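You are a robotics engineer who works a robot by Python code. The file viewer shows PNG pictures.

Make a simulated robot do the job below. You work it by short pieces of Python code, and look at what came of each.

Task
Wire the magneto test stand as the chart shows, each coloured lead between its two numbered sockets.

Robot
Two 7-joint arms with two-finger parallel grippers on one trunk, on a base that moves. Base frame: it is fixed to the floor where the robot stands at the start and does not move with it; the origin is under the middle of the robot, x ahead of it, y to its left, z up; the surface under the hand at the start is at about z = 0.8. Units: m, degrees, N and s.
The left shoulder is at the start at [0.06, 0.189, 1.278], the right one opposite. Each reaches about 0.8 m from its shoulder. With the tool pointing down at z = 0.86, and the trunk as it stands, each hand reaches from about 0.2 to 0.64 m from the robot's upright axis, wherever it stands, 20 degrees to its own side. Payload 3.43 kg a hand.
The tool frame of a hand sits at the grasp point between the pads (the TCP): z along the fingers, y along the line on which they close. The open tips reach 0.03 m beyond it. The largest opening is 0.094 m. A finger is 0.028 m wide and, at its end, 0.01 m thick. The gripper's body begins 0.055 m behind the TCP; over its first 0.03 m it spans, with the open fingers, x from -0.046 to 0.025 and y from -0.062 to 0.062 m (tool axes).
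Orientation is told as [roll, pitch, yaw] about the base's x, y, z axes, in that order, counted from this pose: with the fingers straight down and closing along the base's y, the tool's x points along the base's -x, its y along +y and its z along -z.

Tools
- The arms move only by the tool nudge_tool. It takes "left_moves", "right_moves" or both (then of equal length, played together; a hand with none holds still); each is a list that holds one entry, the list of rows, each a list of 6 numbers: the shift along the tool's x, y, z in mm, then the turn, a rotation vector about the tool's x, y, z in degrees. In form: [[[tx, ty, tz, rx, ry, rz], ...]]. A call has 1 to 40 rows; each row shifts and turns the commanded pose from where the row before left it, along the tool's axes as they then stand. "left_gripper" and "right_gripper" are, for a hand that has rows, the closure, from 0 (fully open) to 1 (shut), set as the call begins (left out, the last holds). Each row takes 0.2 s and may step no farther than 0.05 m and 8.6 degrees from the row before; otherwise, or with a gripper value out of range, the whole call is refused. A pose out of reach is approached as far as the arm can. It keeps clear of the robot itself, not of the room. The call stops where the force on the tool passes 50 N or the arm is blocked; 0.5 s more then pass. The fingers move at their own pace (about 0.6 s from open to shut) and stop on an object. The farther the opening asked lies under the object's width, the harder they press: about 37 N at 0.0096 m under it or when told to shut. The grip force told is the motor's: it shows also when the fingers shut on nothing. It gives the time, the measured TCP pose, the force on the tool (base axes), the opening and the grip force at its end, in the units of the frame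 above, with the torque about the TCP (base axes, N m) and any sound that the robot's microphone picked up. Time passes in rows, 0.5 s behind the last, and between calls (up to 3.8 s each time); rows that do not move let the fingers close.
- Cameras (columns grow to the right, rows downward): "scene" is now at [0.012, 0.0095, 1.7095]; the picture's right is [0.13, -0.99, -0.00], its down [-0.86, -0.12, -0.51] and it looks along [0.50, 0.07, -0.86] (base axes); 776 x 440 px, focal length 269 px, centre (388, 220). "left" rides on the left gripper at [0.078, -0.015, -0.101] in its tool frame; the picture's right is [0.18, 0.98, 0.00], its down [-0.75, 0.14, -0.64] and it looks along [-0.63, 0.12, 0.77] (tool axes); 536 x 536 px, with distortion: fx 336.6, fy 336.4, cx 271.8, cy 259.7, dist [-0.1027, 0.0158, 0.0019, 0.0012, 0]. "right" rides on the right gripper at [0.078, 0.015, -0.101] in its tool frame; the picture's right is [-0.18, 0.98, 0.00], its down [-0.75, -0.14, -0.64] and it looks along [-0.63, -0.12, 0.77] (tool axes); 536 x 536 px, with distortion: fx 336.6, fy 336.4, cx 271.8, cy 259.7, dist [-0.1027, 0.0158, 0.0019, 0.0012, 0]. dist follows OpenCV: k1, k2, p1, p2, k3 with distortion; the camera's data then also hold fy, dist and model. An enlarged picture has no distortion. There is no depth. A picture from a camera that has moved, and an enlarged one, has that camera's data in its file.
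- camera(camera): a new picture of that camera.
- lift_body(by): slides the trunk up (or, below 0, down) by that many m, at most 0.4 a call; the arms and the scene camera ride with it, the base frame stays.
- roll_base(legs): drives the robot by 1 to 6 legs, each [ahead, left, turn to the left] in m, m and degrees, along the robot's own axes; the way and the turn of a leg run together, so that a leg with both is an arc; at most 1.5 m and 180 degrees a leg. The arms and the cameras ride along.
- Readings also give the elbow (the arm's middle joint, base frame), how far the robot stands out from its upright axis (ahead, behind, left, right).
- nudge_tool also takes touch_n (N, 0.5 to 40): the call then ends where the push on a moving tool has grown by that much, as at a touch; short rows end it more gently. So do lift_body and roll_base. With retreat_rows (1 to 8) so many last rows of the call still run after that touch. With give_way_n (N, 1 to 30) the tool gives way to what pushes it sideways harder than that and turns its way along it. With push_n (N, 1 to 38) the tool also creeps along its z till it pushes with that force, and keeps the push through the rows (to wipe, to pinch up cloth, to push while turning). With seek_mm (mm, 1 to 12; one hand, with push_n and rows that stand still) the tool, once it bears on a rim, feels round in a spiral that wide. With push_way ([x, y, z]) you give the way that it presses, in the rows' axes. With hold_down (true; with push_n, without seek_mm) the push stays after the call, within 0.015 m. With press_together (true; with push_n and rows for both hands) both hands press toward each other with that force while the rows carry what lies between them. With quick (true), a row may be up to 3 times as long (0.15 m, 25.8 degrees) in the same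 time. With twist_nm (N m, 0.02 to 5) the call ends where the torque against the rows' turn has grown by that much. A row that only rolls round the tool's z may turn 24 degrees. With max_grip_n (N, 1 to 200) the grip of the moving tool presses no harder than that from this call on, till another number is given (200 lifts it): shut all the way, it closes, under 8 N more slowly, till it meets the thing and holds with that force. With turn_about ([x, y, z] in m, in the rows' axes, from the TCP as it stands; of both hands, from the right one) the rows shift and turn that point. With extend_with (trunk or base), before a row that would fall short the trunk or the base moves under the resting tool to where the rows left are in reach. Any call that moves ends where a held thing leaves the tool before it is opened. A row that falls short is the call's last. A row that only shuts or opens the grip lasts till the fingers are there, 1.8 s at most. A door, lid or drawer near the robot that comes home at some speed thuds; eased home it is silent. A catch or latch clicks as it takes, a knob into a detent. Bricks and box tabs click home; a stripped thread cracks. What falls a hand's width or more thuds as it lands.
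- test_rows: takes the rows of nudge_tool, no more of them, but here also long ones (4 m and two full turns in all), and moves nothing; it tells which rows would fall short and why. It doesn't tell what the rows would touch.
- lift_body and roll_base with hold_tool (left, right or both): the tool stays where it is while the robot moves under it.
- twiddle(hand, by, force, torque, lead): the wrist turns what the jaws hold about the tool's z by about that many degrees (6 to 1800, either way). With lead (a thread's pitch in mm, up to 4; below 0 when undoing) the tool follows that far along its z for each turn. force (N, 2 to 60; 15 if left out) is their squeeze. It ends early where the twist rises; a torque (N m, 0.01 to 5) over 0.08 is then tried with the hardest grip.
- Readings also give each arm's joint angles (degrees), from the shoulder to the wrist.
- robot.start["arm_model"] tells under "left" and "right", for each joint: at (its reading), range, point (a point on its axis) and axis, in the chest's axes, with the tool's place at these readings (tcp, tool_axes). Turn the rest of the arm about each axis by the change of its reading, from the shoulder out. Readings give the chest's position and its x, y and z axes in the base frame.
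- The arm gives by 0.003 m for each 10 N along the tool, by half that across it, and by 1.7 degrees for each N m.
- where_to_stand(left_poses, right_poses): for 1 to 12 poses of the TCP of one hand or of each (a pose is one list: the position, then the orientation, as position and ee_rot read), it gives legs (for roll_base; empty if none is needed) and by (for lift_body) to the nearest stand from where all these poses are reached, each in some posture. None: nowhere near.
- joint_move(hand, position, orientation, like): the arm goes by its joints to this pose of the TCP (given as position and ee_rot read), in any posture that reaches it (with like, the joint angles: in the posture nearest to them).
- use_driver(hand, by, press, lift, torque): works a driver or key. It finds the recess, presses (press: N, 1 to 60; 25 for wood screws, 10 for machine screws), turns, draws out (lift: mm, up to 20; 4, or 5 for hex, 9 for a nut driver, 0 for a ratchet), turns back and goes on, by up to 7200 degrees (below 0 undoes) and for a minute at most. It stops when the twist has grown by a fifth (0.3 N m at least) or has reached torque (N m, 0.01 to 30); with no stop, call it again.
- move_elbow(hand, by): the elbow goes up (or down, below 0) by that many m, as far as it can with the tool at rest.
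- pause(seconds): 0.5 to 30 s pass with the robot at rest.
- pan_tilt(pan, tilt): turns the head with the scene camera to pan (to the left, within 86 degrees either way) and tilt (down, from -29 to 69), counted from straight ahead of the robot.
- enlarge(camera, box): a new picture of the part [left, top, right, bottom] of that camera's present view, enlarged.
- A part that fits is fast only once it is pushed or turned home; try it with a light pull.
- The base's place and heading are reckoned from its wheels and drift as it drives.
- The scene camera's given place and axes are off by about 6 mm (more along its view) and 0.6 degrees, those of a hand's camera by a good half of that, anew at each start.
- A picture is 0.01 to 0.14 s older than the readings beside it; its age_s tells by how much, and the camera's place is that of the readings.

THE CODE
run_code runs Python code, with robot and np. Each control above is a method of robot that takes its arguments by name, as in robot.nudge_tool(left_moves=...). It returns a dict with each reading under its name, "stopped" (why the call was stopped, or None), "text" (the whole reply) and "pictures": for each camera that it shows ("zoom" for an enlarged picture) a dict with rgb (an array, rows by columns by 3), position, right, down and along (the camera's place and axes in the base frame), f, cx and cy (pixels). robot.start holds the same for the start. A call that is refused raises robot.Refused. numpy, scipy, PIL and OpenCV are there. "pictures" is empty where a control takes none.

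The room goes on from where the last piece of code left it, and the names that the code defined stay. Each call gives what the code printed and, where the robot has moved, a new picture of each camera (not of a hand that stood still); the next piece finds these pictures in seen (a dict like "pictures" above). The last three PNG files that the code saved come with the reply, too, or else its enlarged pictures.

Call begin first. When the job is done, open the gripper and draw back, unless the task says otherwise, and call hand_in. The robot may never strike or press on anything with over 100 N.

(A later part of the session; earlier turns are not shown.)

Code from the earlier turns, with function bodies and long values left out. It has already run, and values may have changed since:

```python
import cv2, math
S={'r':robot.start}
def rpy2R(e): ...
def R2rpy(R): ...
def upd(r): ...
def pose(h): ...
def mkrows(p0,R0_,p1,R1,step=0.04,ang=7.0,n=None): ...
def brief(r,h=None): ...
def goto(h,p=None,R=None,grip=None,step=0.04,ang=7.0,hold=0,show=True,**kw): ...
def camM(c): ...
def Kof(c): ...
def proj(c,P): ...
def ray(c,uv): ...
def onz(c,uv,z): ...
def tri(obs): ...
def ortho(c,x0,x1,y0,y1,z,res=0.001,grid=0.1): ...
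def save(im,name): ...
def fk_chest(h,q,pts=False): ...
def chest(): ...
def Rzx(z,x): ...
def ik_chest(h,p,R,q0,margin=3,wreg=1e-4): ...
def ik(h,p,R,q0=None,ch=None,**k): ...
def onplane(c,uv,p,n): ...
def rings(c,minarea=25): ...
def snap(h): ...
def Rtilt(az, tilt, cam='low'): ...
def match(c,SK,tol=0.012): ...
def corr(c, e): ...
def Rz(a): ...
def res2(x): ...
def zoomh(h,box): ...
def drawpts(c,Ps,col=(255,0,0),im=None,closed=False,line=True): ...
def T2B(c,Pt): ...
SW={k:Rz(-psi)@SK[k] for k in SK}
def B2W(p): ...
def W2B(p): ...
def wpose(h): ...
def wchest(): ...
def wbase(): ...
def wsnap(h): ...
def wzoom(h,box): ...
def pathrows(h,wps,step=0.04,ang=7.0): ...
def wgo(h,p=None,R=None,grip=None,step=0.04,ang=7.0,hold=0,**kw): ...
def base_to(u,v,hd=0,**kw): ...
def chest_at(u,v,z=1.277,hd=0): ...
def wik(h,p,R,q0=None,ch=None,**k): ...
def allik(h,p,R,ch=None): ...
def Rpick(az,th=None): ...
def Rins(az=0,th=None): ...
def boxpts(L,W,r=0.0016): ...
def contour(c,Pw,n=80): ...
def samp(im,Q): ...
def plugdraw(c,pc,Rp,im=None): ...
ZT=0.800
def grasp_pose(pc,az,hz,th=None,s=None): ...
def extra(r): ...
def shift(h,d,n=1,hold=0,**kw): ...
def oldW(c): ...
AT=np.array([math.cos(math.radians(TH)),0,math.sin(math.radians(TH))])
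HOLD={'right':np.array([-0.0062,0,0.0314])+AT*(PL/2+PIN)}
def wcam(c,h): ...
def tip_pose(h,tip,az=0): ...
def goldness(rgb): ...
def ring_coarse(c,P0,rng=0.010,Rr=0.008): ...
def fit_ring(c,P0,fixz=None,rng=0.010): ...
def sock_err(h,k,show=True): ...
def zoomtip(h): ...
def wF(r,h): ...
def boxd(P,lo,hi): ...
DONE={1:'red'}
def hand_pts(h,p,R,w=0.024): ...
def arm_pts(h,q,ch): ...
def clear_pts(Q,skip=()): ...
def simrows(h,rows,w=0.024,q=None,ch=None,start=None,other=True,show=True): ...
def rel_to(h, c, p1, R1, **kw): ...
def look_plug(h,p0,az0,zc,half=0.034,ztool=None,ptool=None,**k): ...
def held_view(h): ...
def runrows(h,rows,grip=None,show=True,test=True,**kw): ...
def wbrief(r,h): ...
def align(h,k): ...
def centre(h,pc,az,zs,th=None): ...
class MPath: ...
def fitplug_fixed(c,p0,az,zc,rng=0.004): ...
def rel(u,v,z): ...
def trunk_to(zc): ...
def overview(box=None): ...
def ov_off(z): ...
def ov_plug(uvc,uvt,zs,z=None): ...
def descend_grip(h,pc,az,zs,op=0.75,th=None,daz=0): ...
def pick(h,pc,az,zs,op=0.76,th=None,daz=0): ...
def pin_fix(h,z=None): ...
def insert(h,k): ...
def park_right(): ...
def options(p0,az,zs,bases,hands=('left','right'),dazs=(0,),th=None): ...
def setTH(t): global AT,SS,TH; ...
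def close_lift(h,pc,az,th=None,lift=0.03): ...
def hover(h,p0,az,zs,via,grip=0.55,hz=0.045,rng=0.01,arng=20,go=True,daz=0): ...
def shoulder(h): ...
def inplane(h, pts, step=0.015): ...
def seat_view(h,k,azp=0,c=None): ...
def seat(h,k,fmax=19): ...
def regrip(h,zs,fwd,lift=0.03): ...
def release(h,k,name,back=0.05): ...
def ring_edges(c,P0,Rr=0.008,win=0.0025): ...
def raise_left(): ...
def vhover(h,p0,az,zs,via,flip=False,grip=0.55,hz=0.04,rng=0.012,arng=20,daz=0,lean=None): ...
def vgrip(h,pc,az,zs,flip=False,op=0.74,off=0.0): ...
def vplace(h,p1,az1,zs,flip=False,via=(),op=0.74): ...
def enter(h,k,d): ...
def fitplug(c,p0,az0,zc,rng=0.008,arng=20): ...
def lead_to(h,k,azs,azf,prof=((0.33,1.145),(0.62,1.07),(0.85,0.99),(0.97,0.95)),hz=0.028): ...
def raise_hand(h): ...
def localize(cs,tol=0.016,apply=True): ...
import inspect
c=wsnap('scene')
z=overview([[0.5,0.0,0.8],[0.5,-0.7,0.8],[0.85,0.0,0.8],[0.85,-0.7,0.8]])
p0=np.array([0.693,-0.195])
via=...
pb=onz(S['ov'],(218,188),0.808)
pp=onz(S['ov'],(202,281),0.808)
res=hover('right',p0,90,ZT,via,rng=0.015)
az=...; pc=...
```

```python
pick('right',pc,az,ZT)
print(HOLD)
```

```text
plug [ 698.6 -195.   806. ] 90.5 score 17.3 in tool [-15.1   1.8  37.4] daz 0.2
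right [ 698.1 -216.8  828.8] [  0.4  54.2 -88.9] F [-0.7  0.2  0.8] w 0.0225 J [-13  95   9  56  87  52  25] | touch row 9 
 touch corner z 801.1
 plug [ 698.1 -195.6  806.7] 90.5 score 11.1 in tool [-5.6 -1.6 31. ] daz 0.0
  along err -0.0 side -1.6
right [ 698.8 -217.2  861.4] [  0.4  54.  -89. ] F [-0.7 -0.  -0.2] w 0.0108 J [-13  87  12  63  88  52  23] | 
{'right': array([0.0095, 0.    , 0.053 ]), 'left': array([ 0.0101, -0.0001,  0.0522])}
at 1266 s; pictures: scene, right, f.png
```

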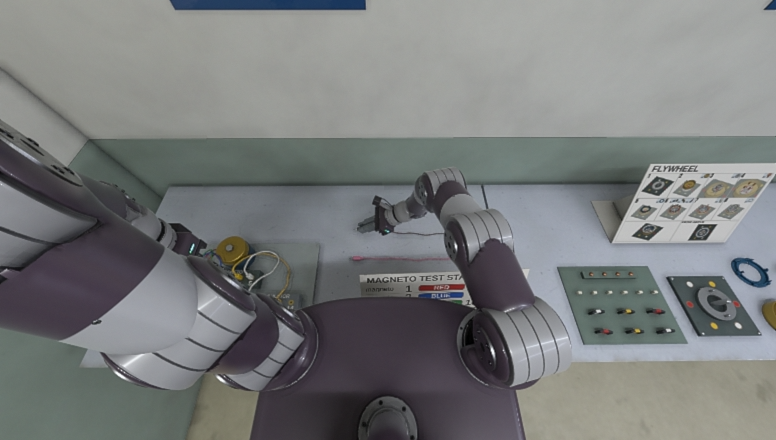

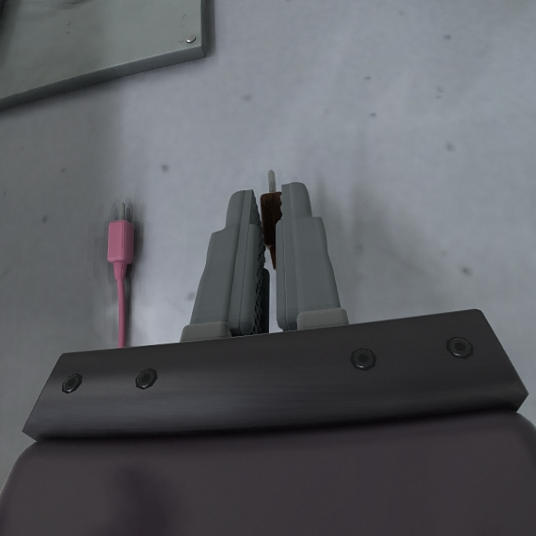

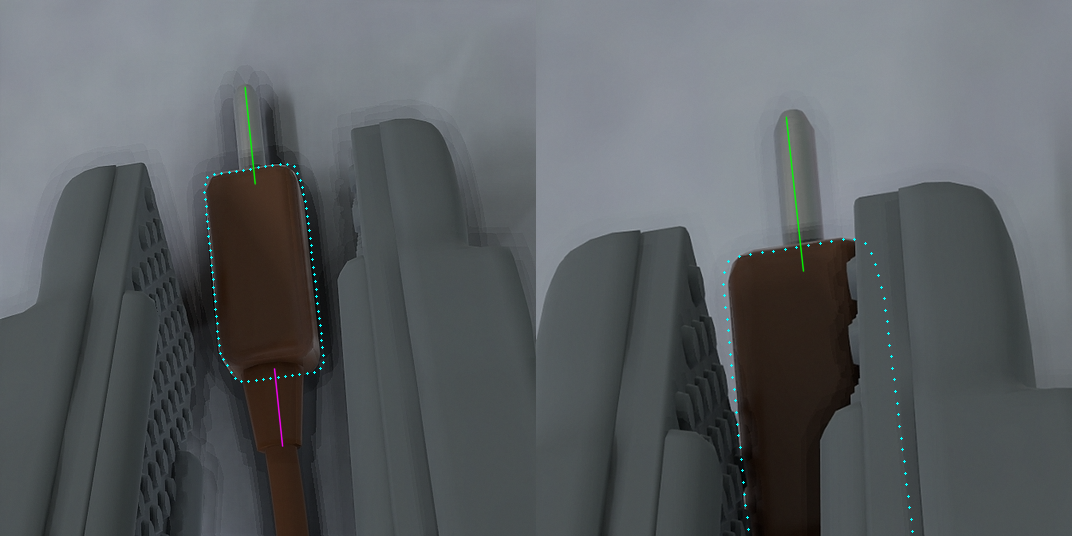

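```python
HOLD['right']=HOLD['right']+AT*0.0005
DONE[14]='x'
for pl,a_ in [((0.71,-0.17),-33),((0.74,-0.10),-20),((0.68,-0.2),-42)]:
    print(pl,a_)
    options(np.array(pl),a_,ZT,[(0.22,-0.3),(0.22,-0.15),(0.22,0.0),(0.22,0.15)])
del DONE[14]
print(DONE)
```

```text
(0.71, -0.17) -33
0 left (0.22, -0.3) [   9   59   90   20  -49  -46 -169] {'p14': 98, 'reg': 99, 'foot': 112}
0 left (0.22, -0.3) [  9  95  -2 102 -36 -66 169] {'p14': 98, 'reg': 99, 'foot': 112}
0 left (0.22, -0.3) [  9  60  81  33 134  49   6] {'p14': 98, 'reg': 99, 'foot': 112}
0 left (0.22, 0.0) [-43  75  71   6  19 -26 169] {'p14': 98, 'reg': 99, 'foot': 112}
0 left (0.22, 0.0) [ -43   75   71    5 -161   26  -11] {'p14': 98, 'reg': 99, 'foot': 112}
0 left (0.22, 0.15) [ -56  114   -3   26 -115   20  -50] {'p14': 96, 'reg': 99, 'p13': 110}
0 left (0.22, 0.15) [-56 116  -8  30  64 -21 132] {'p14': 97, 'reg': 99, 'p13': 111}
0 right (0.22, -0.15) [-45  84  26  57  87 -52 165] {'p14': 98, 'reg': 99, 'chart': 107}
0 right (0.22, 0.0) [-24  62  76  31  64 -49 169] {'p14': 98, 'reg': 99, 'foot': 112}
0 right (0.22, 0.0) [ -24   62   78   29 -116   49  -12] {'p14': 98, 'reg': 99, 'foot': 112}
0 right (0.22, 0.15) [   6   59   82   32 -150   48   -4] {'p14': 98, 'reg': 99, 'foot': 112}
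(0.74, -0.1) -20
0 left (0.22, -0.3) [  15   61   85   21  -42  -44 -169] {'p14': 96, 'reg': 98, 'p13': 108}
0 left (0.22, -0.3) [ 15  61  82  26 139  45   9] {'p14': 96, 'reg': 99, 'p13': 109}
0 left (0.22, 0.0) [-38  71  65  23  26 -35 169] {'p14': 96, 'reg': 98, 'p13': 108}
0 left (0.22, 0.0) [ -38   76   43   49 -158   43   -5] {'p14': 96, 'reg': 99, 'p13': 109}
0 left (0.22, 0.15) [ -53  102   10   34 -118   30  -38] {'p14': 96, 'reg': 99, 'p13': 109}
0 left (0.22, 0.15) [-53 105   0  42  59 -30 145] {'p14': 96, 'reg': 98, 'p13': 108}
0 right (0.22, -0.15) [-47  86  28  45 -97  48 -26] {'p14': 96, 'chart': 98, 'reg': 99}
0 right (0.22, -0.15) [-47  91  15  56  80 -49 158] {'p14': 96, 'reg': 98, 'p13': 108}
0 right (0.22, 0.0) [-28  66  66  37  55 -47 169] {'p14': 96, 'reg': 98, 'p13': 108}
0 right (0.22, 0.0) [ -28   65   74   26 -122   45  -16] {'p14': 96, 'reg': 99, 'p13': 109}
0 right (0.22, 0.15) [  -1   60   82   29 -156   46   -4] {'p14': 96, 'reg': 99, 'p13': 109}
(0.68, -0.2) -42
0 left (0.22, -0.3) [  8  85  19  91 -43 -65 167] {'foot': 86, 'p14': 93, 'reg': 95}
0 left (0.22, -0.3) [  8  59  81  36 128  51   4] {'foot': 86, 'p14': 93, 'reg': 95}
0 left (0.22, -0.15) [-23  60  82  29 159  45   4] {'foot': 86, 'p14': 93, 'reg': 95}
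0 left (0.22, 0.15) [-58 130 -12   5 -74  13 -97] {'p14': 81, 'foot': 86, 'p13': 92}
0 left (0.22, 0.15) [ -58  112    1   24 -128   16  -42] {'foot': 86, 'p14': 91, 'reg': 95}
0 left (0.22, 0.15) [-58 115  -7  31  48 -17 143] {'foot': 86, 'p14': 92, 'reg': 95}
0 left (0.22, 0.15) [-58 130 -12   5 106 -13  83] {'p14': 81, 'foot': 86, 'p13': 92}
0 right (0.22, -0.3) [-58 114  -2  25 122 -70 134] {'chart': -11, 'foot': 86, 'p14': 93}
0 right (0.22, -0.15) [-45  84  26  62  94 -54 169] {'foot': 86, 'p14': 93, 'reg': 95}
0 right (0.22, 0.0) [ -24   83   23   84   59  -59 -169] {'foot': 86, 'p14': 93, 'reg': 95}
0 right (0.22, 0.0) [-24  60  82  29  72 -51 169] {'foot': 86, 'p14': 93, 'reg': 95}
0 right (0.22, 0.0) [ -24   61   79   33 -109   51   -9] {'foot': 86, 'p14': 93, 'reg': 95}
0 right (0.22, 0.15) [   8   59   79   39 -145   52   -2] {'foot': 86, 'p14': 93, 'reg': 95}
{1: 'red', 8: 'red', 3: 'blue', 6: 'blue', 2: 'green', 10: 'green', 7: 'orange', 15: 'orange', 9: 'black', 16: 'black', 4: 'yellow', 13: 'yellow', 5: 'white', 11: 'white'}
at 1266 s; pictures: none, as the robot has not moved
```

```python
h='right'
rows=pathrows(h,[([0.70,-0.24,0.95],Rpick(90,35)),([0.695,-0.30,1.06],Rpick(90,0)),([0.69,-0.36,1.13],Rtilt(-55,15)),([0.69,-0.41,1.18],Rtilt(-35,30))],step=0.015,ang=5)
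q,_,mn,e=simrows(h,rows)
pe,Re=tip_pose(h,SW[14]+[0,0,0.0],3)
for bb in [(0.06,0.19),(0.06,0.0),(0.06,-0.1),(0.1,-0.1),(0.1,-0.2),(0.0,0.0),(0.0,-0.1),(0.15,-0.15),(0.15,0.0)]:
    ch=chest_at(*bb,z=1.295)
    for q_ in allik(h,pe,Re,ch):
        D=clear_pts(np.vstack([arm_pts(h,q_,ch)[0],hand_pts(h,pe,Re)]),skip=('plate','table'))
        print(bb,q_.round().astype(int),{k:int(v*1000) for k,v in sorted(D.items(),key=lambda a:a[1])[:4]})
if e<0.001 and mn['chart']>0.03:
    runrows(h,rows+[[0]*6]*2)
    trunk_to(1.36)
    c=wsnap('scene');save(wzoom('scene',[330,90,530,280])['rgb'],'a.png')
```

```text
sim right err 0.0 q [-21  26  -4 122 -55  31 103] wrist rng [-55  28  24] [ 87  50 113] {'table': 45, 'plate': 149, 'chart': 154, 'foot': 157, 'wallB': 172}
(0.06, 0.19) [  1  52  54 102  -3 -63  -2] {'p13': 6, 'reg': 18, 'b18': 38, 'k17': 74}
(0.06, 0.0) [ -47   52   48   91 -145   45 -169] {'p13': 6, 'reg': 18, 'b18': 38, 'k17': 74}
(0.06, 0.0) [-47  57  39  98  34 -47  13] {'p13': 6, 'reg': 18, 'b18': 38, 'k17': 74}
(0.06, -0.1) [-59  63  28  88  56 -36  -1] {'p13': 6, 'reg': 18, 'b18': 38, 'k17': 74}
(0.06, -0.1) [ -59   43   70   53 -106   30  158] {'p13': 6, 'reg': 18, 'b18': 38, 'k17': 74}
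(0.1, -0.1) [-65  62  29  92  58 -38   5] {'p13': 6, 'reg': 18, 'b18': 38, 'k17': 74}
(0.1, -0.1) [ -65   39   76   53 -102   32  160] {'p13': 6, 'reg': 18, 'b18': 38, 'k17': 74}
(0.1, -0.2) [-71  72  17  77  88 -33 -25] {'p13': 6, 'reg': 18, 'b18': 38, 'k17': 74}
(0.1, -0.2) [-71  62  38  61 -85  33 147] {'p13': 6, 'reg': 18, 'b18': 38, 'k17': 74}
(0.0, 0.0) [-39  58  37  90  32 -40   4] {'p13': 6, 'reg': 18, 'b18': 38, 'k17': 74}
(0.0, 0.0) [ -39   33   89   44 -128   26  161] {'p13': 6, 'reg': 18, 'b18': 38, 'k17': 74}
(0.0, -0.1) [-51  67  22  84  55 -32  -9] {'p13': 6, 'reg': 18, 'b18': 38, 'k17': 74}
(0.0, -0.1) [ -51   51   59   53 -109   27  152] {'p13': 6, 'reg': 18, 'b18': 38, 'k17': 74}
(0.15, -0.15) [-76  63  28  86  77 -35  -5] {'p13': 6, 'reg': 18, 'b18': 38, 'k17': 74}
(0.15, -0.15) [-76  51  53  66 -94  34 164] {'p13': 6, 'reg': 18, 'b18': 38, 'k17': 74}
(0.15, 0.0) [ -65   45   61   91 -134   46 -158] {'p13': 6, 'reg': 18, 'b18': 38, 'k17': 74}
(0.15, 0.0) [-66  54  47 101  43 -50  26] {'p13': 6, 'reg': 18, 'b18': 38, 'k17': 74}
right [ 691.4 -409.4 1178.6] [ -0.2 -29.8 -35. ] F [-0.4 -0.2 -0.2] w 0.0108 J [-21  23   2 118 -54  31 102] | 
trunk 1.361 None
at 1276 s; pictures: scene, right, left, a.png
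```

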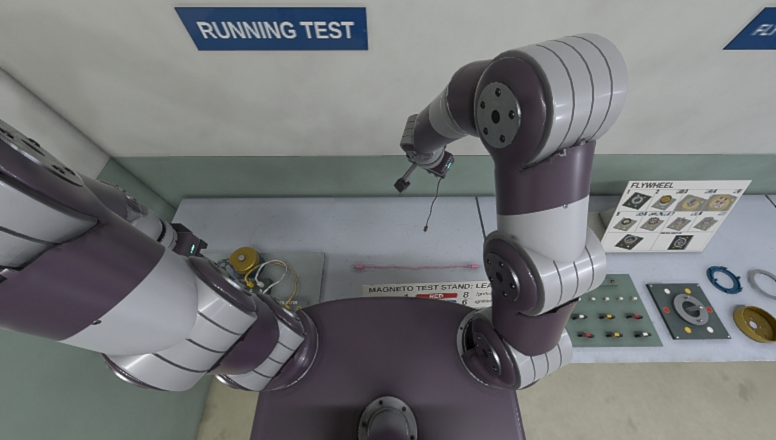

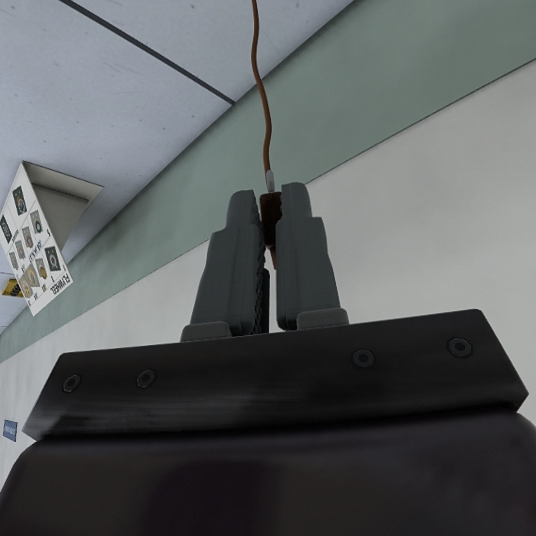

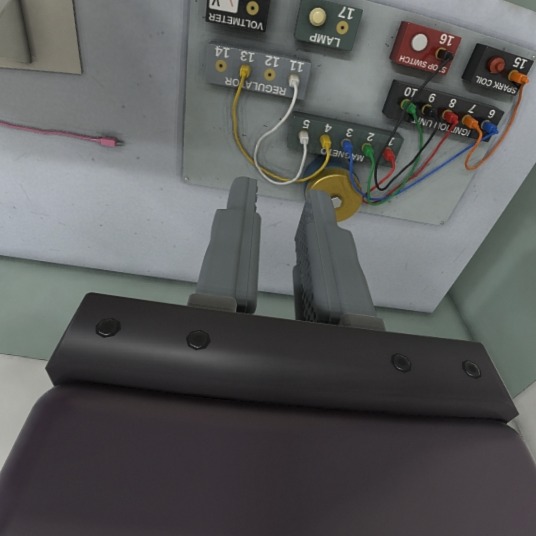

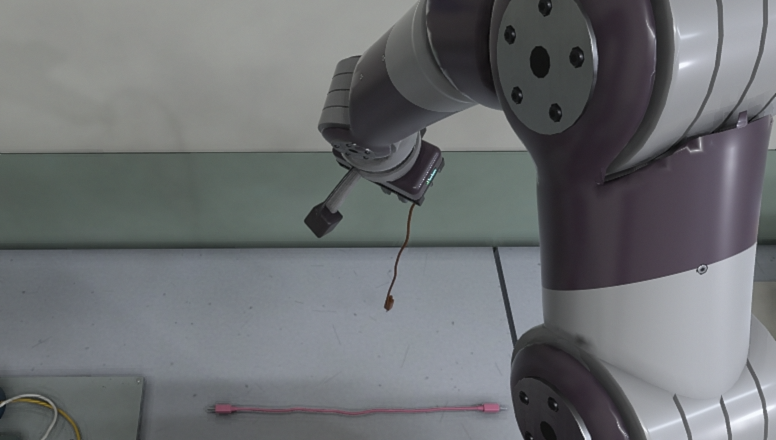

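```python
h='right';p,R=wpose(h);print(p)
# check end state first
q,e=wik(h,np.array([0.70,-0.127,p[2]]),Rtilt(-30,30),S['r']['right_joint angles'],chest_at(0.06,-0.1,1.36));print(q.round(),e)
wgo(h,[0.70,-0.27,p[2]],Rtilt(-32,30),step=0.012,hold=1)
base_to(0.09,-0.12,0,hold_tool='right')
wgo(h,[0.70,-0.127,p[2]],Rtilt(-30,30),step=0.012,hold=1)
upd(robot.pause(seconds=5))
z=overview([[0.3,0.2,0.8],[0.3,-0.4,0.8],[0.9,0.2,1.2],[0.9,-0.4,1.2]]);save(z['rgb'],'a.png')
```

```text
[ 0.6912 -0.4098  1.2623]
[-23.  59. -10.  66. -31.  51.  70.] 2.2860440637700096e-07
right [ 700.  -270.7 1261.9] [  0.1 -30.1 -32.3] F [-0.6  0.1 -0.3] w 0.0108 J [-38  35  -3 102 -44  43 103] | 
base [ 0.093 -0.125 -0.273] None
right [ 699.8 -128.4 1262.4] [  0.1 -30.  -30. ] F [ 0.6 -0.2 -0.2] w 0.0108 J [-28  51  -6  76 -35  48  78] |
at 1298 s; pictures: scene, right, left, a.png
```

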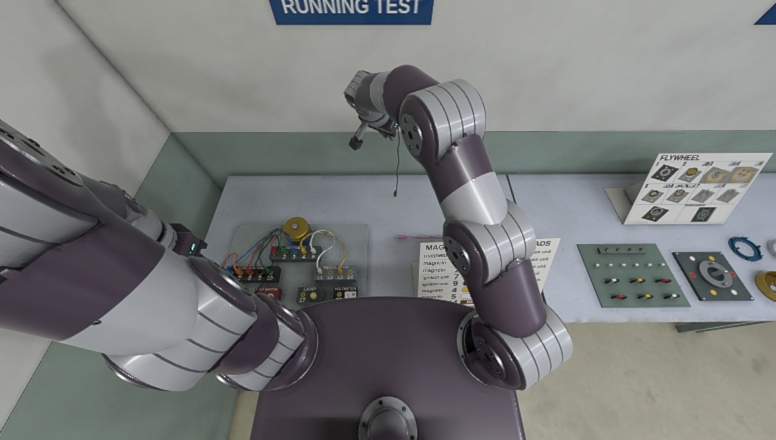

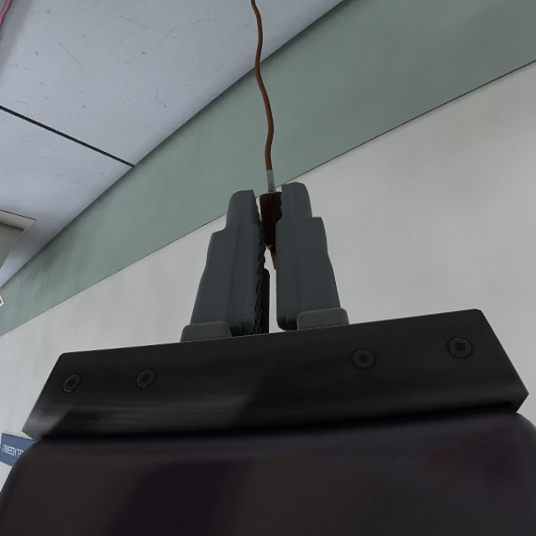

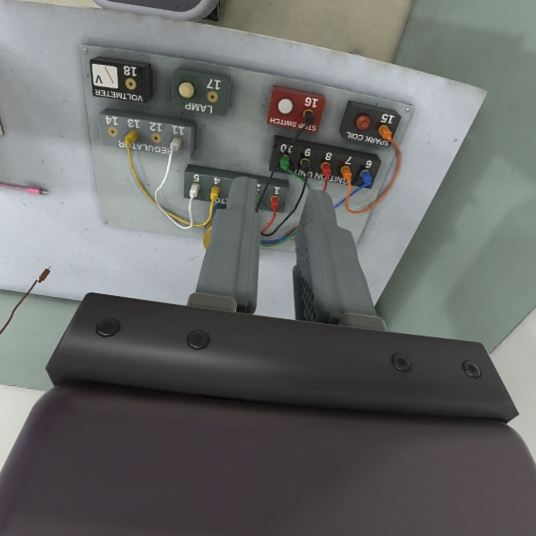

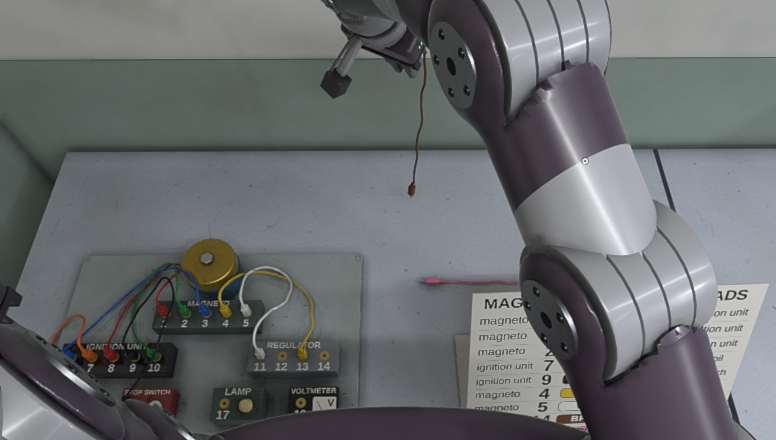

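```python
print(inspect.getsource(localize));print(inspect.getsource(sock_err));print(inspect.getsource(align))
try: localize([wsnap('left'),wsnap('scene')])
except Exception as e: print('loc',e)
h='right';k=14;p0_,R0_=wpose(h);ch=wchest();dz=1.295-ch[0][2];ch2=(ch[0]+[0,0,dz],ch[1]);p0_=p0_+[0,0,dz]
pe,Re=tip_pose(h,SW[k]+[0,0,0.028],3);prof=((0.33,1.14),(0.62,1.07),(0.85,1.0),(0.98,0.96))
wps=[(np.r_[p0_[:2]+(pe-p0_)[:2]*f,zz],Rins(-20+23*min(1,f/0.85))) for f,zz in prof]+[(pe,Re),(pe-[0,0,0.042],Re)]
rows=[];a,b=p0_,R0_
for p,R in wps: rows+=mkrows(a,b,p,R,0.015,4);a,b=p,R
simrows(h,rows,ch=ch2,start=(p0_,R0_));
```

```text
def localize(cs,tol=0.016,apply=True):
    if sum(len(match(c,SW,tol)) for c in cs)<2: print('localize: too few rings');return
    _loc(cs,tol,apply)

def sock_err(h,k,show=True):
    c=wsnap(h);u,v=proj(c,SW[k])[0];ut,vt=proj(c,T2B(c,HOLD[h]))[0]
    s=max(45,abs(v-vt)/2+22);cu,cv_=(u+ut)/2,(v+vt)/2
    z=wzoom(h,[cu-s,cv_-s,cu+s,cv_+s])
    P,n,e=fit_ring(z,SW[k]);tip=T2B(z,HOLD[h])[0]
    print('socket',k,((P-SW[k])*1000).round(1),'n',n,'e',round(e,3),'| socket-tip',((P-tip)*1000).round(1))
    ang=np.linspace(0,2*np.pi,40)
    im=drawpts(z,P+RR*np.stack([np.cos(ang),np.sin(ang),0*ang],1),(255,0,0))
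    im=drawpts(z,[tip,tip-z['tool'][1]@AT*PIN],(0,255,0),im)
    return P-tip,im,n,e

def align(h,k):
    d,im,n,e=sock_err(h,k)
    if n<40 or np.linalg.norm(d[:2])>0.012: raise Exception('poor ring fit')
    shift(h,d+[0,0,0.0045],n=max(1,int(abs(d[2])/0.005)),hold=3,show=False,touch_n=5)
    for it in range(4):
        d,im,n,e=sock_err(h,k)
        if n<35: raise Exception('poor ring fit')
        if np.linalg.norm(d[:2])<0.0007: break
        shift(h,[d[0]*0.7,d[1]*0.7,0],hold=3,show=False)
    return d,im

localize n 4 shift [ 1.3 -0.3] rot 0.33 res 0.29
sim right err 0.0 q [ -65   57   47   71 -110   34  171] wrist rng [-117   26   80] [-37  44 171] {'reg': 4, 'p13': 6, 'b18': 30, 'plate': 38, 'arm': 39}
at 1299 s; pictures: none, as the robot has not moved
```

```python
trunk_to(1.295)
p0_,R0_=wpose(h)
wps=[(np.r_[p0_[:2]+(pe-p0_)[:2]*f,zz],Rins(-22+25*min(1,f/0.85))) for f,zz in prof]+[(pe,Re)]
rows=pathrows(h,wps[:2],step=0.015,ang=4)+[[0]*6]*2
q,st,mn,e=simrows(h,rows)
for bb in [(0.02,-0.1),(0.0,-0.1),(0.03,-0.05),(0.0,-0.03),(0.03,-0.14)]:
    ch2=chest_at(*bb,z=1.295);rr=[];a,b=st
    for p,R in wps[2:]+[(pe-[0,0,0.042],Re)]: rr+=mkrows(a,b,p,R,0.015,4);a,b=p,R
    q2,e2=wik(h,st[0],st[1],q,ch2);print(bb,q2.round());simrows(h,rr,q=q2,ch=ch2,start=st)
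runrows(h,rows)
z=overview();save(z['rgb'],'a.png')
```

```text
trunk 1.294 None
sim right err 0.0 q [ -48   38   18  105 -100   28  146] wrist rng [-100   27   81] [-37  44 146] {'arm': 126, 'chart': 127, 'p13': 187, 'reg': 203, 'wallB': 212}
(0.02, -0.1) [-38.  43.  15.  97. -98.  23. 134.]
sim right err 0.0 q [ -53   63   34   76 -122   32  171] wrist rng [-123   24  139] [-102   32  171] {'reg': 4, 'p13': 6, 'b18': 30, 'plate': 38, 'table': 50}
(0.0, -0.1) [-36.  46.  13.  93. -93.  22. 127.]
sim right err 0.0 q [ -51   70   22   82 -125   32  171] wrist rng [-125   22  133] [-98  32 171] {'reg': 4, 'p13': 6, 'b18': 30, 'plate': 38, 'table': 50}
(0.03, -0.05) [ -33.   37.   20.  103. -116.   23.  149.]
sim right err 0.0 q [ -49   46   67   60 -126   32  171] wrist rng [-135   24  154] [-121   32  171] {'reg': 4, 'p13': 6, 'b18': 30, 'plate': 38, 'table': 50}
(0.0, -0.03) [ -28.   40.   18.  100. -118.   20.  146.]
sim right err 0.0 q [ -43   48   64   61 -133   31  171] wrist rng [-140   21  151] [-123   31  171] {'reg': 4, 'p13': 6, 'b18': 30, 'plate': 38, 'table': 50}
(0.03, -0.14) [-43.  46.  13.  93. -86.  25. 126.]
sim right err 0.0 q [ -58   71   20   79 -113   31  165] wrist rng [-113   25  131] [-90  31 165] {'reg': 4, 'p13': 6, 'b18': 30, 'plate': 38, 'table': 50}
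right [ 522.4  -44.9 1070.3] [  0.  -36.2  -3.7] F [-0.2  0.2  0.1] w 0.0108 J [-48  34  24 100 -98  28 144] |
at 1304 s; pictures: scene, right, left, a.png
```

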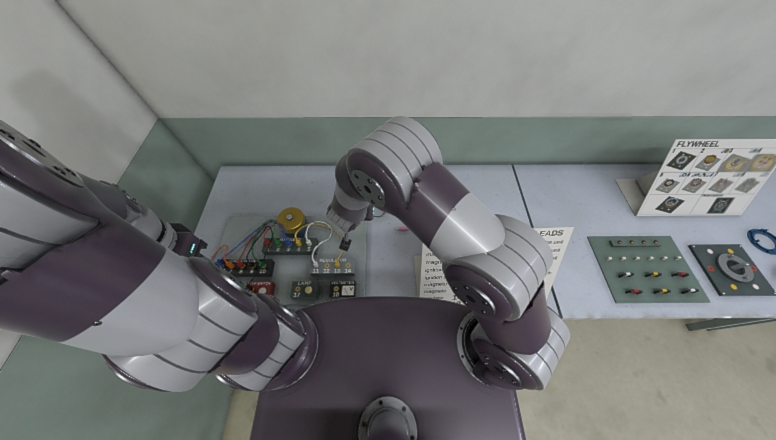

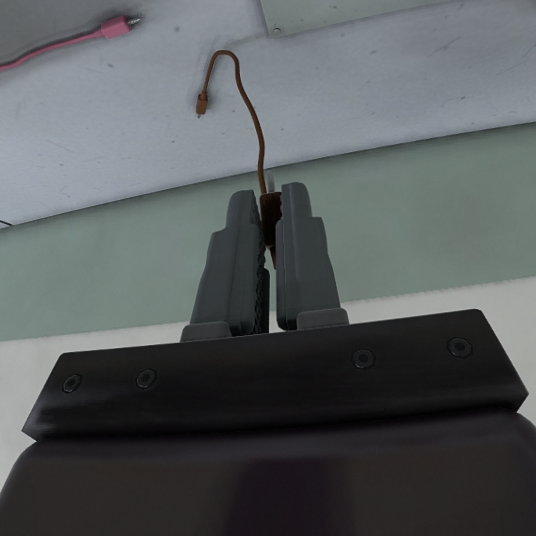

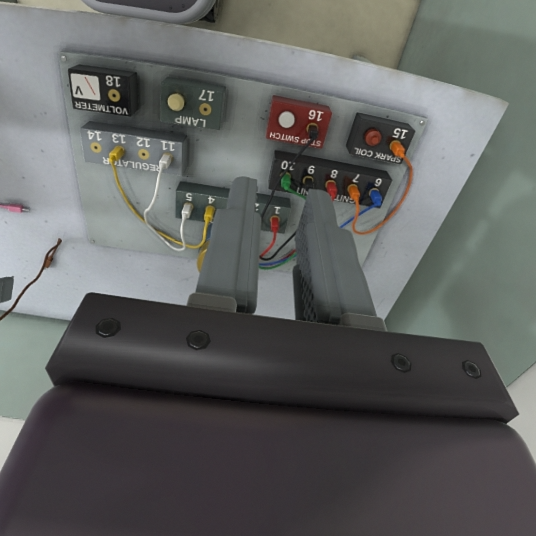

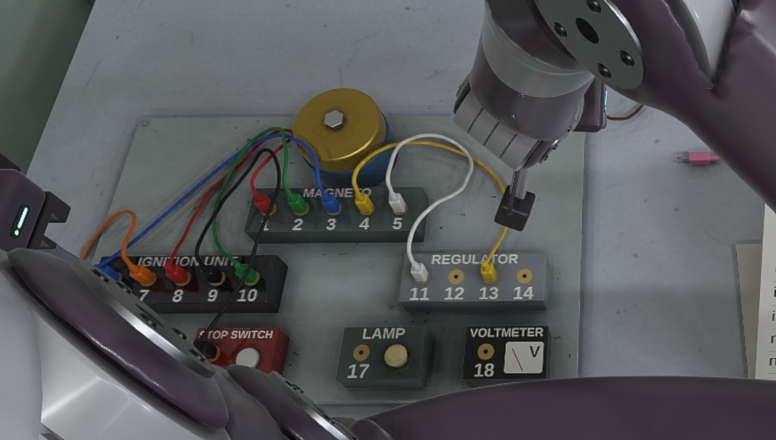

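```python
base_to(0.03,-0.16,0,hold_tool='right')
pe,Re=tip_pose(h,SW[k]+[0,0,0.028],0)
wps=[(np.r_[p0_[:2]+(pe-p0_)[:2]*f,zz],Rins(-22+22*min(1,f/0.85))) for f,zz in prof]+[(pe,Re)]
rows=pathrows(h,wps[2:],step=0.015,ang=4)+[[0]*6]*3
q,st,mn,e=simrows(h,rows+mkrows(pe,Re,pe-[0,0,0.042],Re))
print(robot.test_rows(right_moves=[rows+mkrows(pe,Re,pe-[0,0,0.042],Re)])['text'])
if mn['chart']>0.03 and e<1e-3:
    runrows(h,rows);d,im1,n,e=sock_err(h,k);save(im1,'f.png')
```

```text
base [ 0.034 -0.163 -0.605] None
sim right err 0.0 q [ -61   73   19   74 -100   31  156] wrist rng [-100   27  125] [-83  31 156] {'reg': 4, 'p13': 7, 'b18': 31, 'plate': 38, 'table': 50}
every row is in reach
right [412.2   6.5 924. ] [  0.5 -36.1  -0.2] F [ 0.2  0.3 -0.2] w 0.0108 J [-61  60  29  74 -96  31 152] | 
socket 14 [-0.5  2.8  1.7] n 72 e 0.052 | socket-tip [  1.6   0.5 -29.2]
at 1310 s; pictures: scene, right, left, f.png
```

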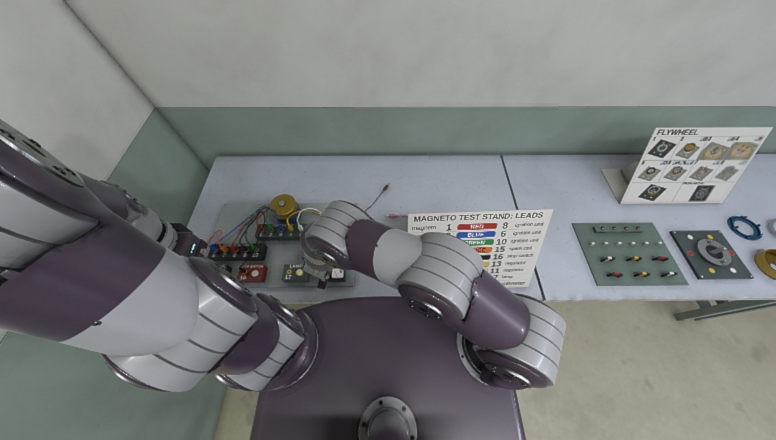

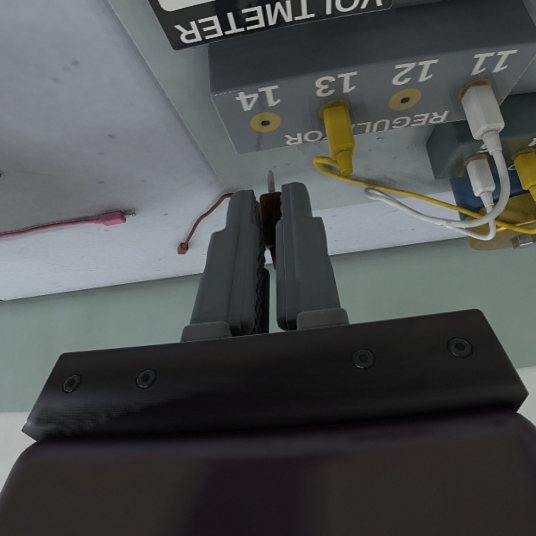

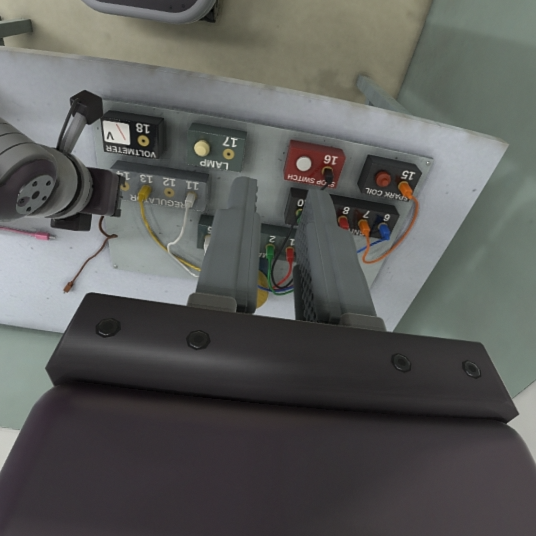

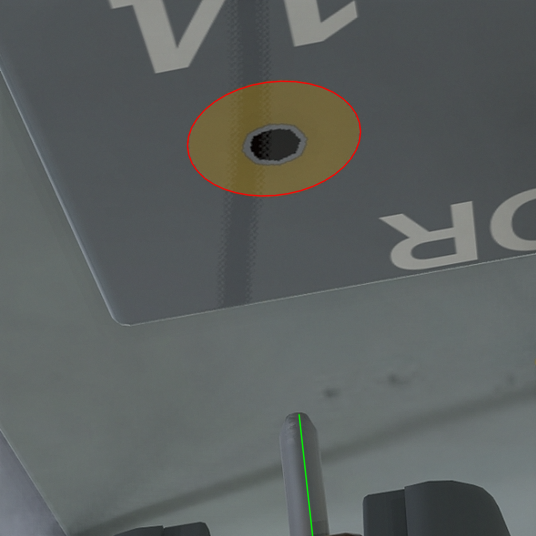

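```python
ok=insert('right',14)
if ok: release('right',14,'brown')
```

```text
pin side offset -0.3 width 3.3 score 16.8
socket 14 [-0.5  2.8  1.7] n 72 e 0.05 | socket-tip [  1.6   0.8 -29.2]
socket 14 [0.9 2.7 0.2] n 67 e 0.046 | socket-tip [ 0.8  1.9 -2.9]
socket 14 [0.7 4.2 1.9] n 67 e 0.051 | socket-tip [-0.1  0.9 -3.2]
socket 14 [-0.2  3.6  1.1] n 69 e 0.048 | socket-tip [ 0.3 -0.1 -4.3]
right [413.9   7.6 895.9] [  0.4 -36.1  -0. ] F [-0.1 -0.2  0.3] w 0.0108 J [-61  66  29  69 -97  31 153] | touch row 7 
socket 14 [0.1 2.3 1. ] n 67 e 0.057 | socket-tip [ 0.4 -0.3  0.6]
right [414.1   8.4 894.1] [  0.4 -36.1  -0. ] F [-0.3  0.8  0.1] w 0.0108 J [-61  66  29  69 -97  31 153] | touch row 3 
socket 14 [-0.3  4.2  1.6] n 67 e 0.049 | socket-tip [-0.3 -0.1 -0.1]
right [414.    8.4 895.2] [  0.4 -36.1  -0.2] F [ 0.2  0.  -0.2] w 0.0108 J [-61  66  29  69 -96  31 153] | touch row 3 
socket 14 [-0.3  4.2  1.6] n 67 e 0.045 | socket-tip [-0.8 -0.5 -0.6]
  tip depth corrected 1.0
socket 14 [0.5 1.3 0.7] n 67 e 0.051 | socket-tip [0.5 0.  3. ]
right [411.8   7.4 881.6] [  0.5 -36.7  -0.1] F [1.8 0.3 9.7] w 0.0108 J [-61  68  30  66 -97  32 154] |  heard: snap
  push [(2.4, 890.6), (4.7, 888.0), (8.8, 885.8), (8.0, 884.3), (9.7, 881.6), (16.4, 881.5), (20.4, 881.4)] [ 2.2 -2.6 20.4]
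snap True
  pull [ 1.7  3.6 -2.6]
right [384.    6.6 922.7] [  0.1 -36.    0.2] F [0.3 0.3 1.1] w 0.0216 J [-65  58  33  74 -95  32 155] |
at 1336 s; pictures: scene, right, f.png
```

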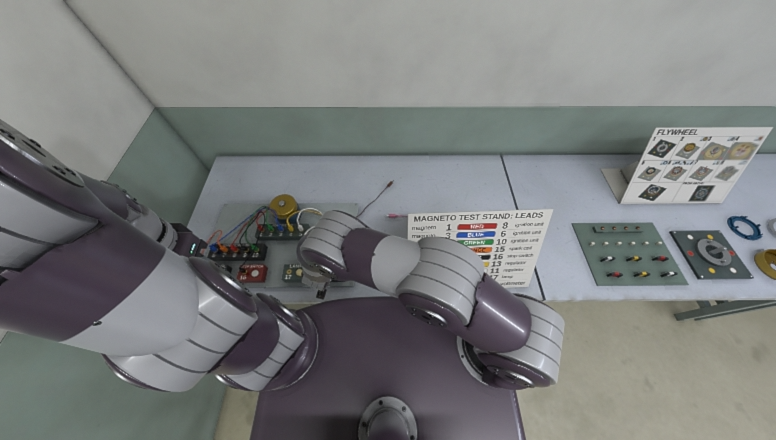

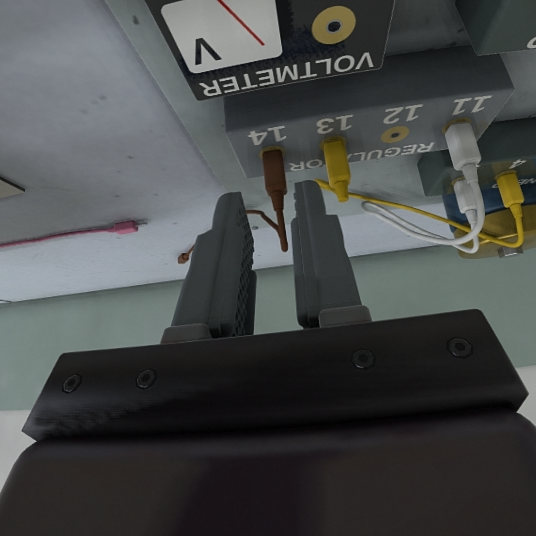

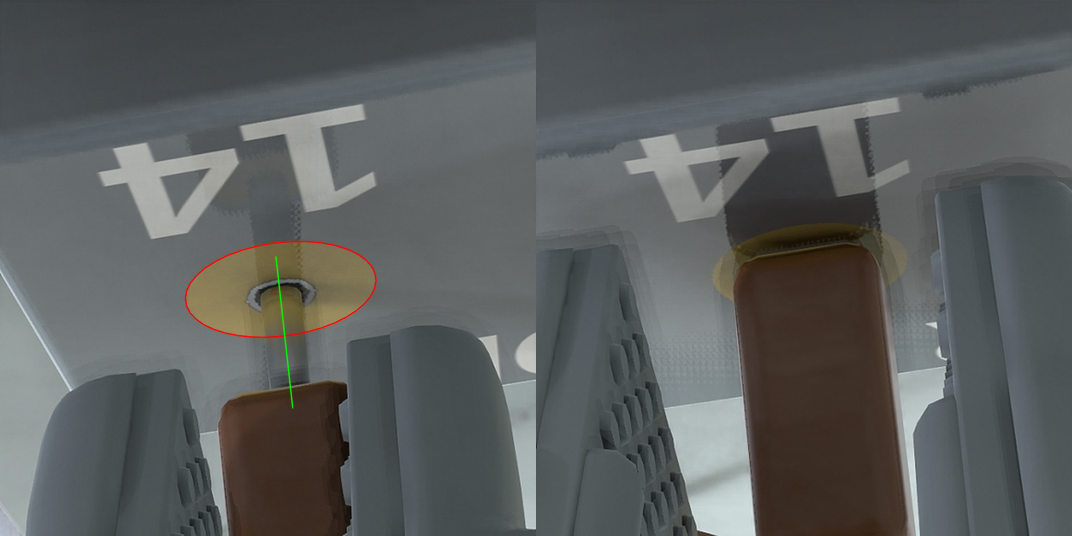

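```python
p,R=wpose('right')
rows=pathrows('right',[(p+[-0.005,0,0.07],Rtilt(0,25)),([0.39,0.0,1.10],Rtilt(0,10)),([0.39,-0.04,1.22],Rtilt(0,0)),(rel(0.34,-0.17,1.22),Rtilt(0,0)),(rel(0.22,-0.40,1.225),Rtilt(0,0))])
q,st,mn,e=simrows('right',rows)
if mn['chart']>0.04 and e<1e-3:
    runrows('right',rows)
    trunk_to(1.277)
    base_to(0.15,0.15,0)
    try: localize([wsnap('scene'),wsnap('right')])
    except Exception as e: print(e)
    z=overview([[0.3,0.3,0.8],[0.3,-0.3,0.8],[0.85,0.3,0.8],[0.85,-0.3,0.8]]);save(z['rgb'],'a.png')
```

```text
sim right err 0.3 q [ 53  -6  21 121   0  44 -54] wrist rng [-87  22 -54] [  0  54 145] {'arm': 49, 'p13': 63, 'p14': 64, 'b18': 80, 'reg': 85}
right [ 248.8 -566.2 1223.3] [-0.2  0.  -0.3] F [-0.2 -0.6 -0.6] w 0.0216 J [ 53   3   4 132   0  42 -54] | 
trunk 1.277 None
base [ 0.147  0.147 -0.805] None
localize n 2 shift [ 1.2 -1.2] rot 0.0 res 0.18
at 1346 s; pictures: scene, right, left, a.png
```

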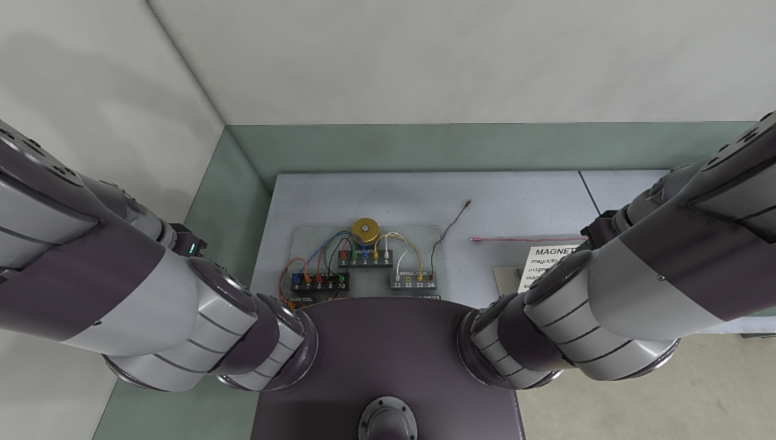

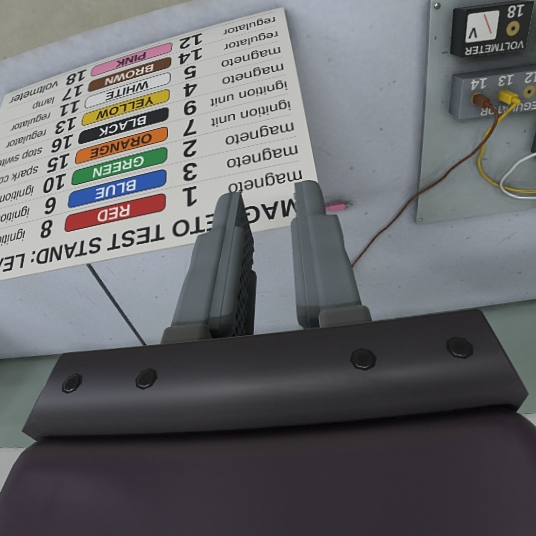

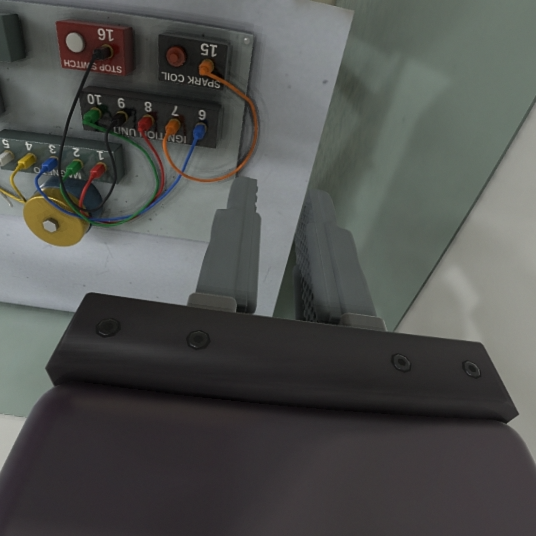

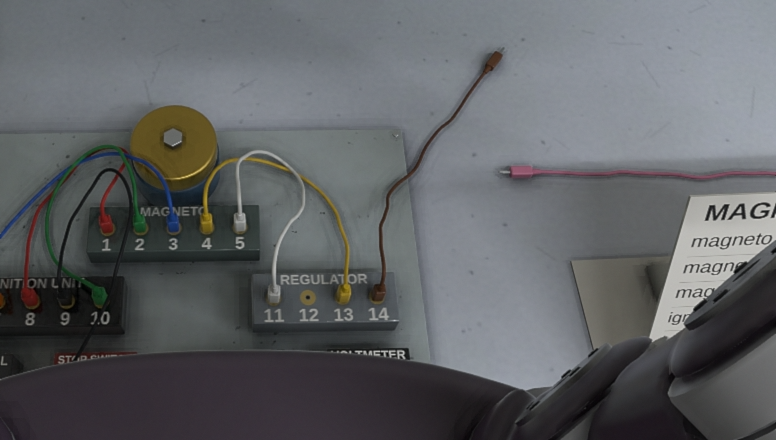

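```python
p0,az=ov_plug((494,61),(504,48),ZT)
c=wsnap('scene');u,v=proj(c,np.r_[p0,0.808])[0];z=wzoom('scene',[u-25,v-14,u+25,v+14]);save(z['rgb'],'a.png');S['zz']=z
options(p0,az,ZT,[(0.2,0.15),(0.25,0.15),(0.25,0.1),(0.25,0.19),(0.25,-0.1)])
```

```text
off [ 0.0067 -0.0022  0.    ] plug [ 0.7564 -0.1811  0.808 ] -39.2
0 left (0.25, 0.1) [-49 101   7  41  20 -24 168] {'reg': 139, 'p14': 144, 'foot': 151}
0 left (0.25, 0.1) [ -49  100   11   37 -159   23  -13] {'reg': 139, 'p14': 144, 'foot': 151}
0 left (0.25, -0.1) [-27  67  79  13 161  33   9] {'reg': 139, 'p14': 144, 'foot': 151}
0 right (0.2, 0.15) [  4  72  56  38  43 -43 168] {'reg': 139, 'p14': 144, 'foot': 151}
0 right (0.2, 0.15) [   4   72   55   40 -137   44  -11] {'reg': 139, 'p14': 144, 'foot': 151}
0 right (0.25, 0.15) [  4  62  81  24  42 -44 169] {'reg': 139, 'p14': 144, 'foot': 151}
0 right (0.25, 0.15) [   4   64   71   38 -141   48   -6] {'reg': 139, 'p14': 144, 'foot': 151}
0 right (0.25, 0.1) [ -5  62  78  28  51 -46 169] {'reg': 139, 'p14': 144, 'foot': 151}
0 right (0.25, 0.1) [  -5   63   74   33 -130   47   -9] {'reg': 139, 'p14': 144, 'foot': 151}
0 right (0.25, 0.19) [ 12  63  83  19  35 -40 169] {'reg': 139, 'p14': 144, 'foot': 151}
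0 right (0.25, 0.19) [  12   64   71   36 -149   46   -6] {'reg': 139, 'p14': 144, 'foot': 151}
0 right (0.25, -0.1) [-37  81  33  54 -95  52 -15] {'chart': 136, 'reg': 139, 'p14': 144}
0 right (0.25, -0.1) [-37  84  24  61  83 -52 168] {'reg': 139, 'chart': 140, 'p14': 144}
at 1346 s; pictures: a.png
```

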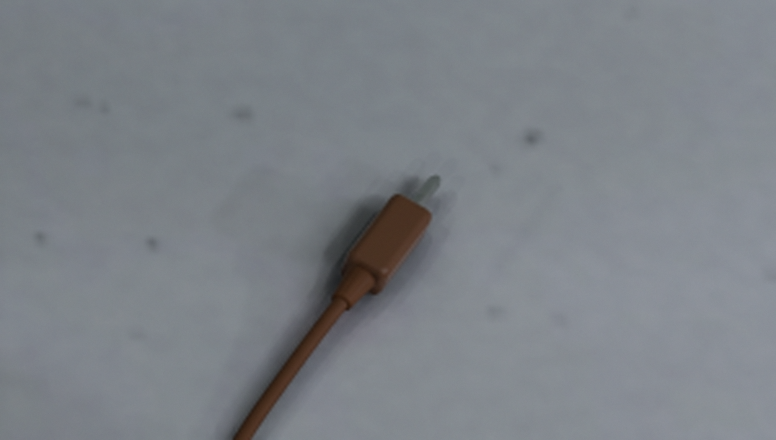

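```python
z=S['zz'];a=onz(z,(388,241),0.808);b=onz(z,(436,178),0.808);print(a,math.degrees(math.atan2(b[1]-a[1],b[0]-a[0])))
p0=np.array([0.754,-0.18]);az=-38
def simpick(h,bb,via,p0,az,zs=ZT,zc=1.277,daz=0):
    ch=chest_at(*bb,z=zc);q0=S['r'][h+'_joint angles'];A,po,Ro=arm_pts(h,q0,ch)
    p,R=grasp_pose(p0,az+daz,zs+0.001);rows=[];a,b=po,Ro
    for pp,RR_ in list(via)+[(p+[0,0,0.045],R),(p,R)]:
        pp=np.array(pp,float);rows+=mkrows(a,b,pp,RR_,0.04,7);a,b=pp,RR_
    print(bb,len(rows),end=' ');return simrows(h,rows,q=q0,ch=ch,start=(po,Ro))
for bb in [(0.25,-0.15),(0.25,-0.25),(0.22,-0.3),(0.18,-0.3)]:
    via=[([bb[0]+0.35,bb[1]+0.2,1.18],Rtilt(50,0)),([0.66,-0.10,1.08],Rtilt(az+180,0)),([0.72,-0.155,0.96],Rpick(az,35))]
    simpick('left',bb,via,p0,az)
for bb in [(0.25,-0.1),(0.22,-0.05),(0.22,-0.1),(0.25,0.0)]:
    via=[([bb[0]+0.36,bb[1]-0.17,1.2],Rtilt(-60,0)),([0.66,-0.2,1.12],Rtilt(-150,0)),([0.68,-0.17,1.05],Rpick(az,10)),([0.72,-0.165,0.96],Rpick(az,35))]
    simpick('right',bb,via,p0,az)
```

```text
[ 0.7507 -0.1792  0.808 ] -39.0076759912473
(0.25, -0.15) 32 sim left err 0.0 q [-19  64  84  14 154  37  10] wrist rng [  0   6 -40] [154  38 163] {'table': 0, 'plate': 46, 'reg': 136, 'p14': 141, 'foot': 147}
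(0.25, -0.25) 32 sim left err 0.0 q [ -1  61  87  17 134  43  13] wrist rng [  0  10 -40] [134  43 148] {'table': 0, 'plate': 46, 'reg': 136, 'p14': 141, 'foot': 147}
(0.22, -0.3) 32 sim left err 0.0 q [  8  66  70  29 124  45  15] wrist rng [  0  13 -40] [124  45 140] {'table': 0, 'plate': 46, 'reg': 136, 'p14': 141, 'chart': 143}
(0.18, -0.3) 32 sim left err 0.0 q [  7  73  58  29 121  42  21] wrist rng [  0  16 -40] [121  42 140] {'table': 0, 'plate': 46, 'chart': 133, 'reg': 136, 'p14': 141}
(0.25, -0.1) 41 sim right err 39.2 q [-37  84  24  63  81 -52 169] wrist rng [  0 -52 -40] [160  43 171] {'table': 0, 'plate': 46, 'chart': 118, 'reg': 136, 'p14': 141}
(0.22, -0.05) 41 sim right err 40.0 q [-28  83  26  62  72 -51 170] wrist rng [ -1 -51 -40] [159  50 171] {'table': 0, 'plate': 46, 'chart': 117, 'reg': 136, 'p14': 141}
(0.22, -0.1) 41 sim right err 46.3 q [-34  92   8  67  81 -51 165] wrist rng [ -1 -51 -40] [160  43 171] {'table': 0, 'plate': 46, 'chart': 117, 'reg': 136, 'p14': 141}
(0.25, 0.0) 41 sim right err 28.2 q [-23  67  62  42  67 -50 170] wrist rng [ -1 -50 -40] [153  48 171] {'table': 0, 'plate': 46, 'chart': 118, 'reg': 136, 'p14': 141}
at 1346 s; pictures: none, as the robot has not moved
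```

```python
base_to(0.22,-0.28,0)
bb=wbase()
via=[([bb[0]+0.35,bb[1]+0.2,1.18],Rtilt(50,0)),([0.66,-0.10,1.08],Rtilt(az+180,0)),([0.72,-0.155,0.96],Rpick(az,35))]
res=hover('left',p0,az,ZT,via,rng=0.016)
if res: pc,az,im=res;save(im,'f.png')
```

```text
base [ 0.222 -0.276 -1.205] None
sim left err 0.0 q [  6  65  80  17 125  42  19] wrist rng [  0  13 -39] [125  42 143] {'table': 0, 'plate': 46, 'reg': 136, 'chart': 137, 'p14': 141}
left [ 734.3 -164.1  875.8] [  0.1  53.8 141.9] F [ 0.9 -0.4 -0.3] w 0.0428 J [  6  49  85  29 125  43  17] | 
 plug [ 753.1 -176.1  806. ] -39.3 score 6.0 in tool [-43.   -2.5  58.8] daz -1.0
at 1355 s; pictures: scene, right, left, f.png
```

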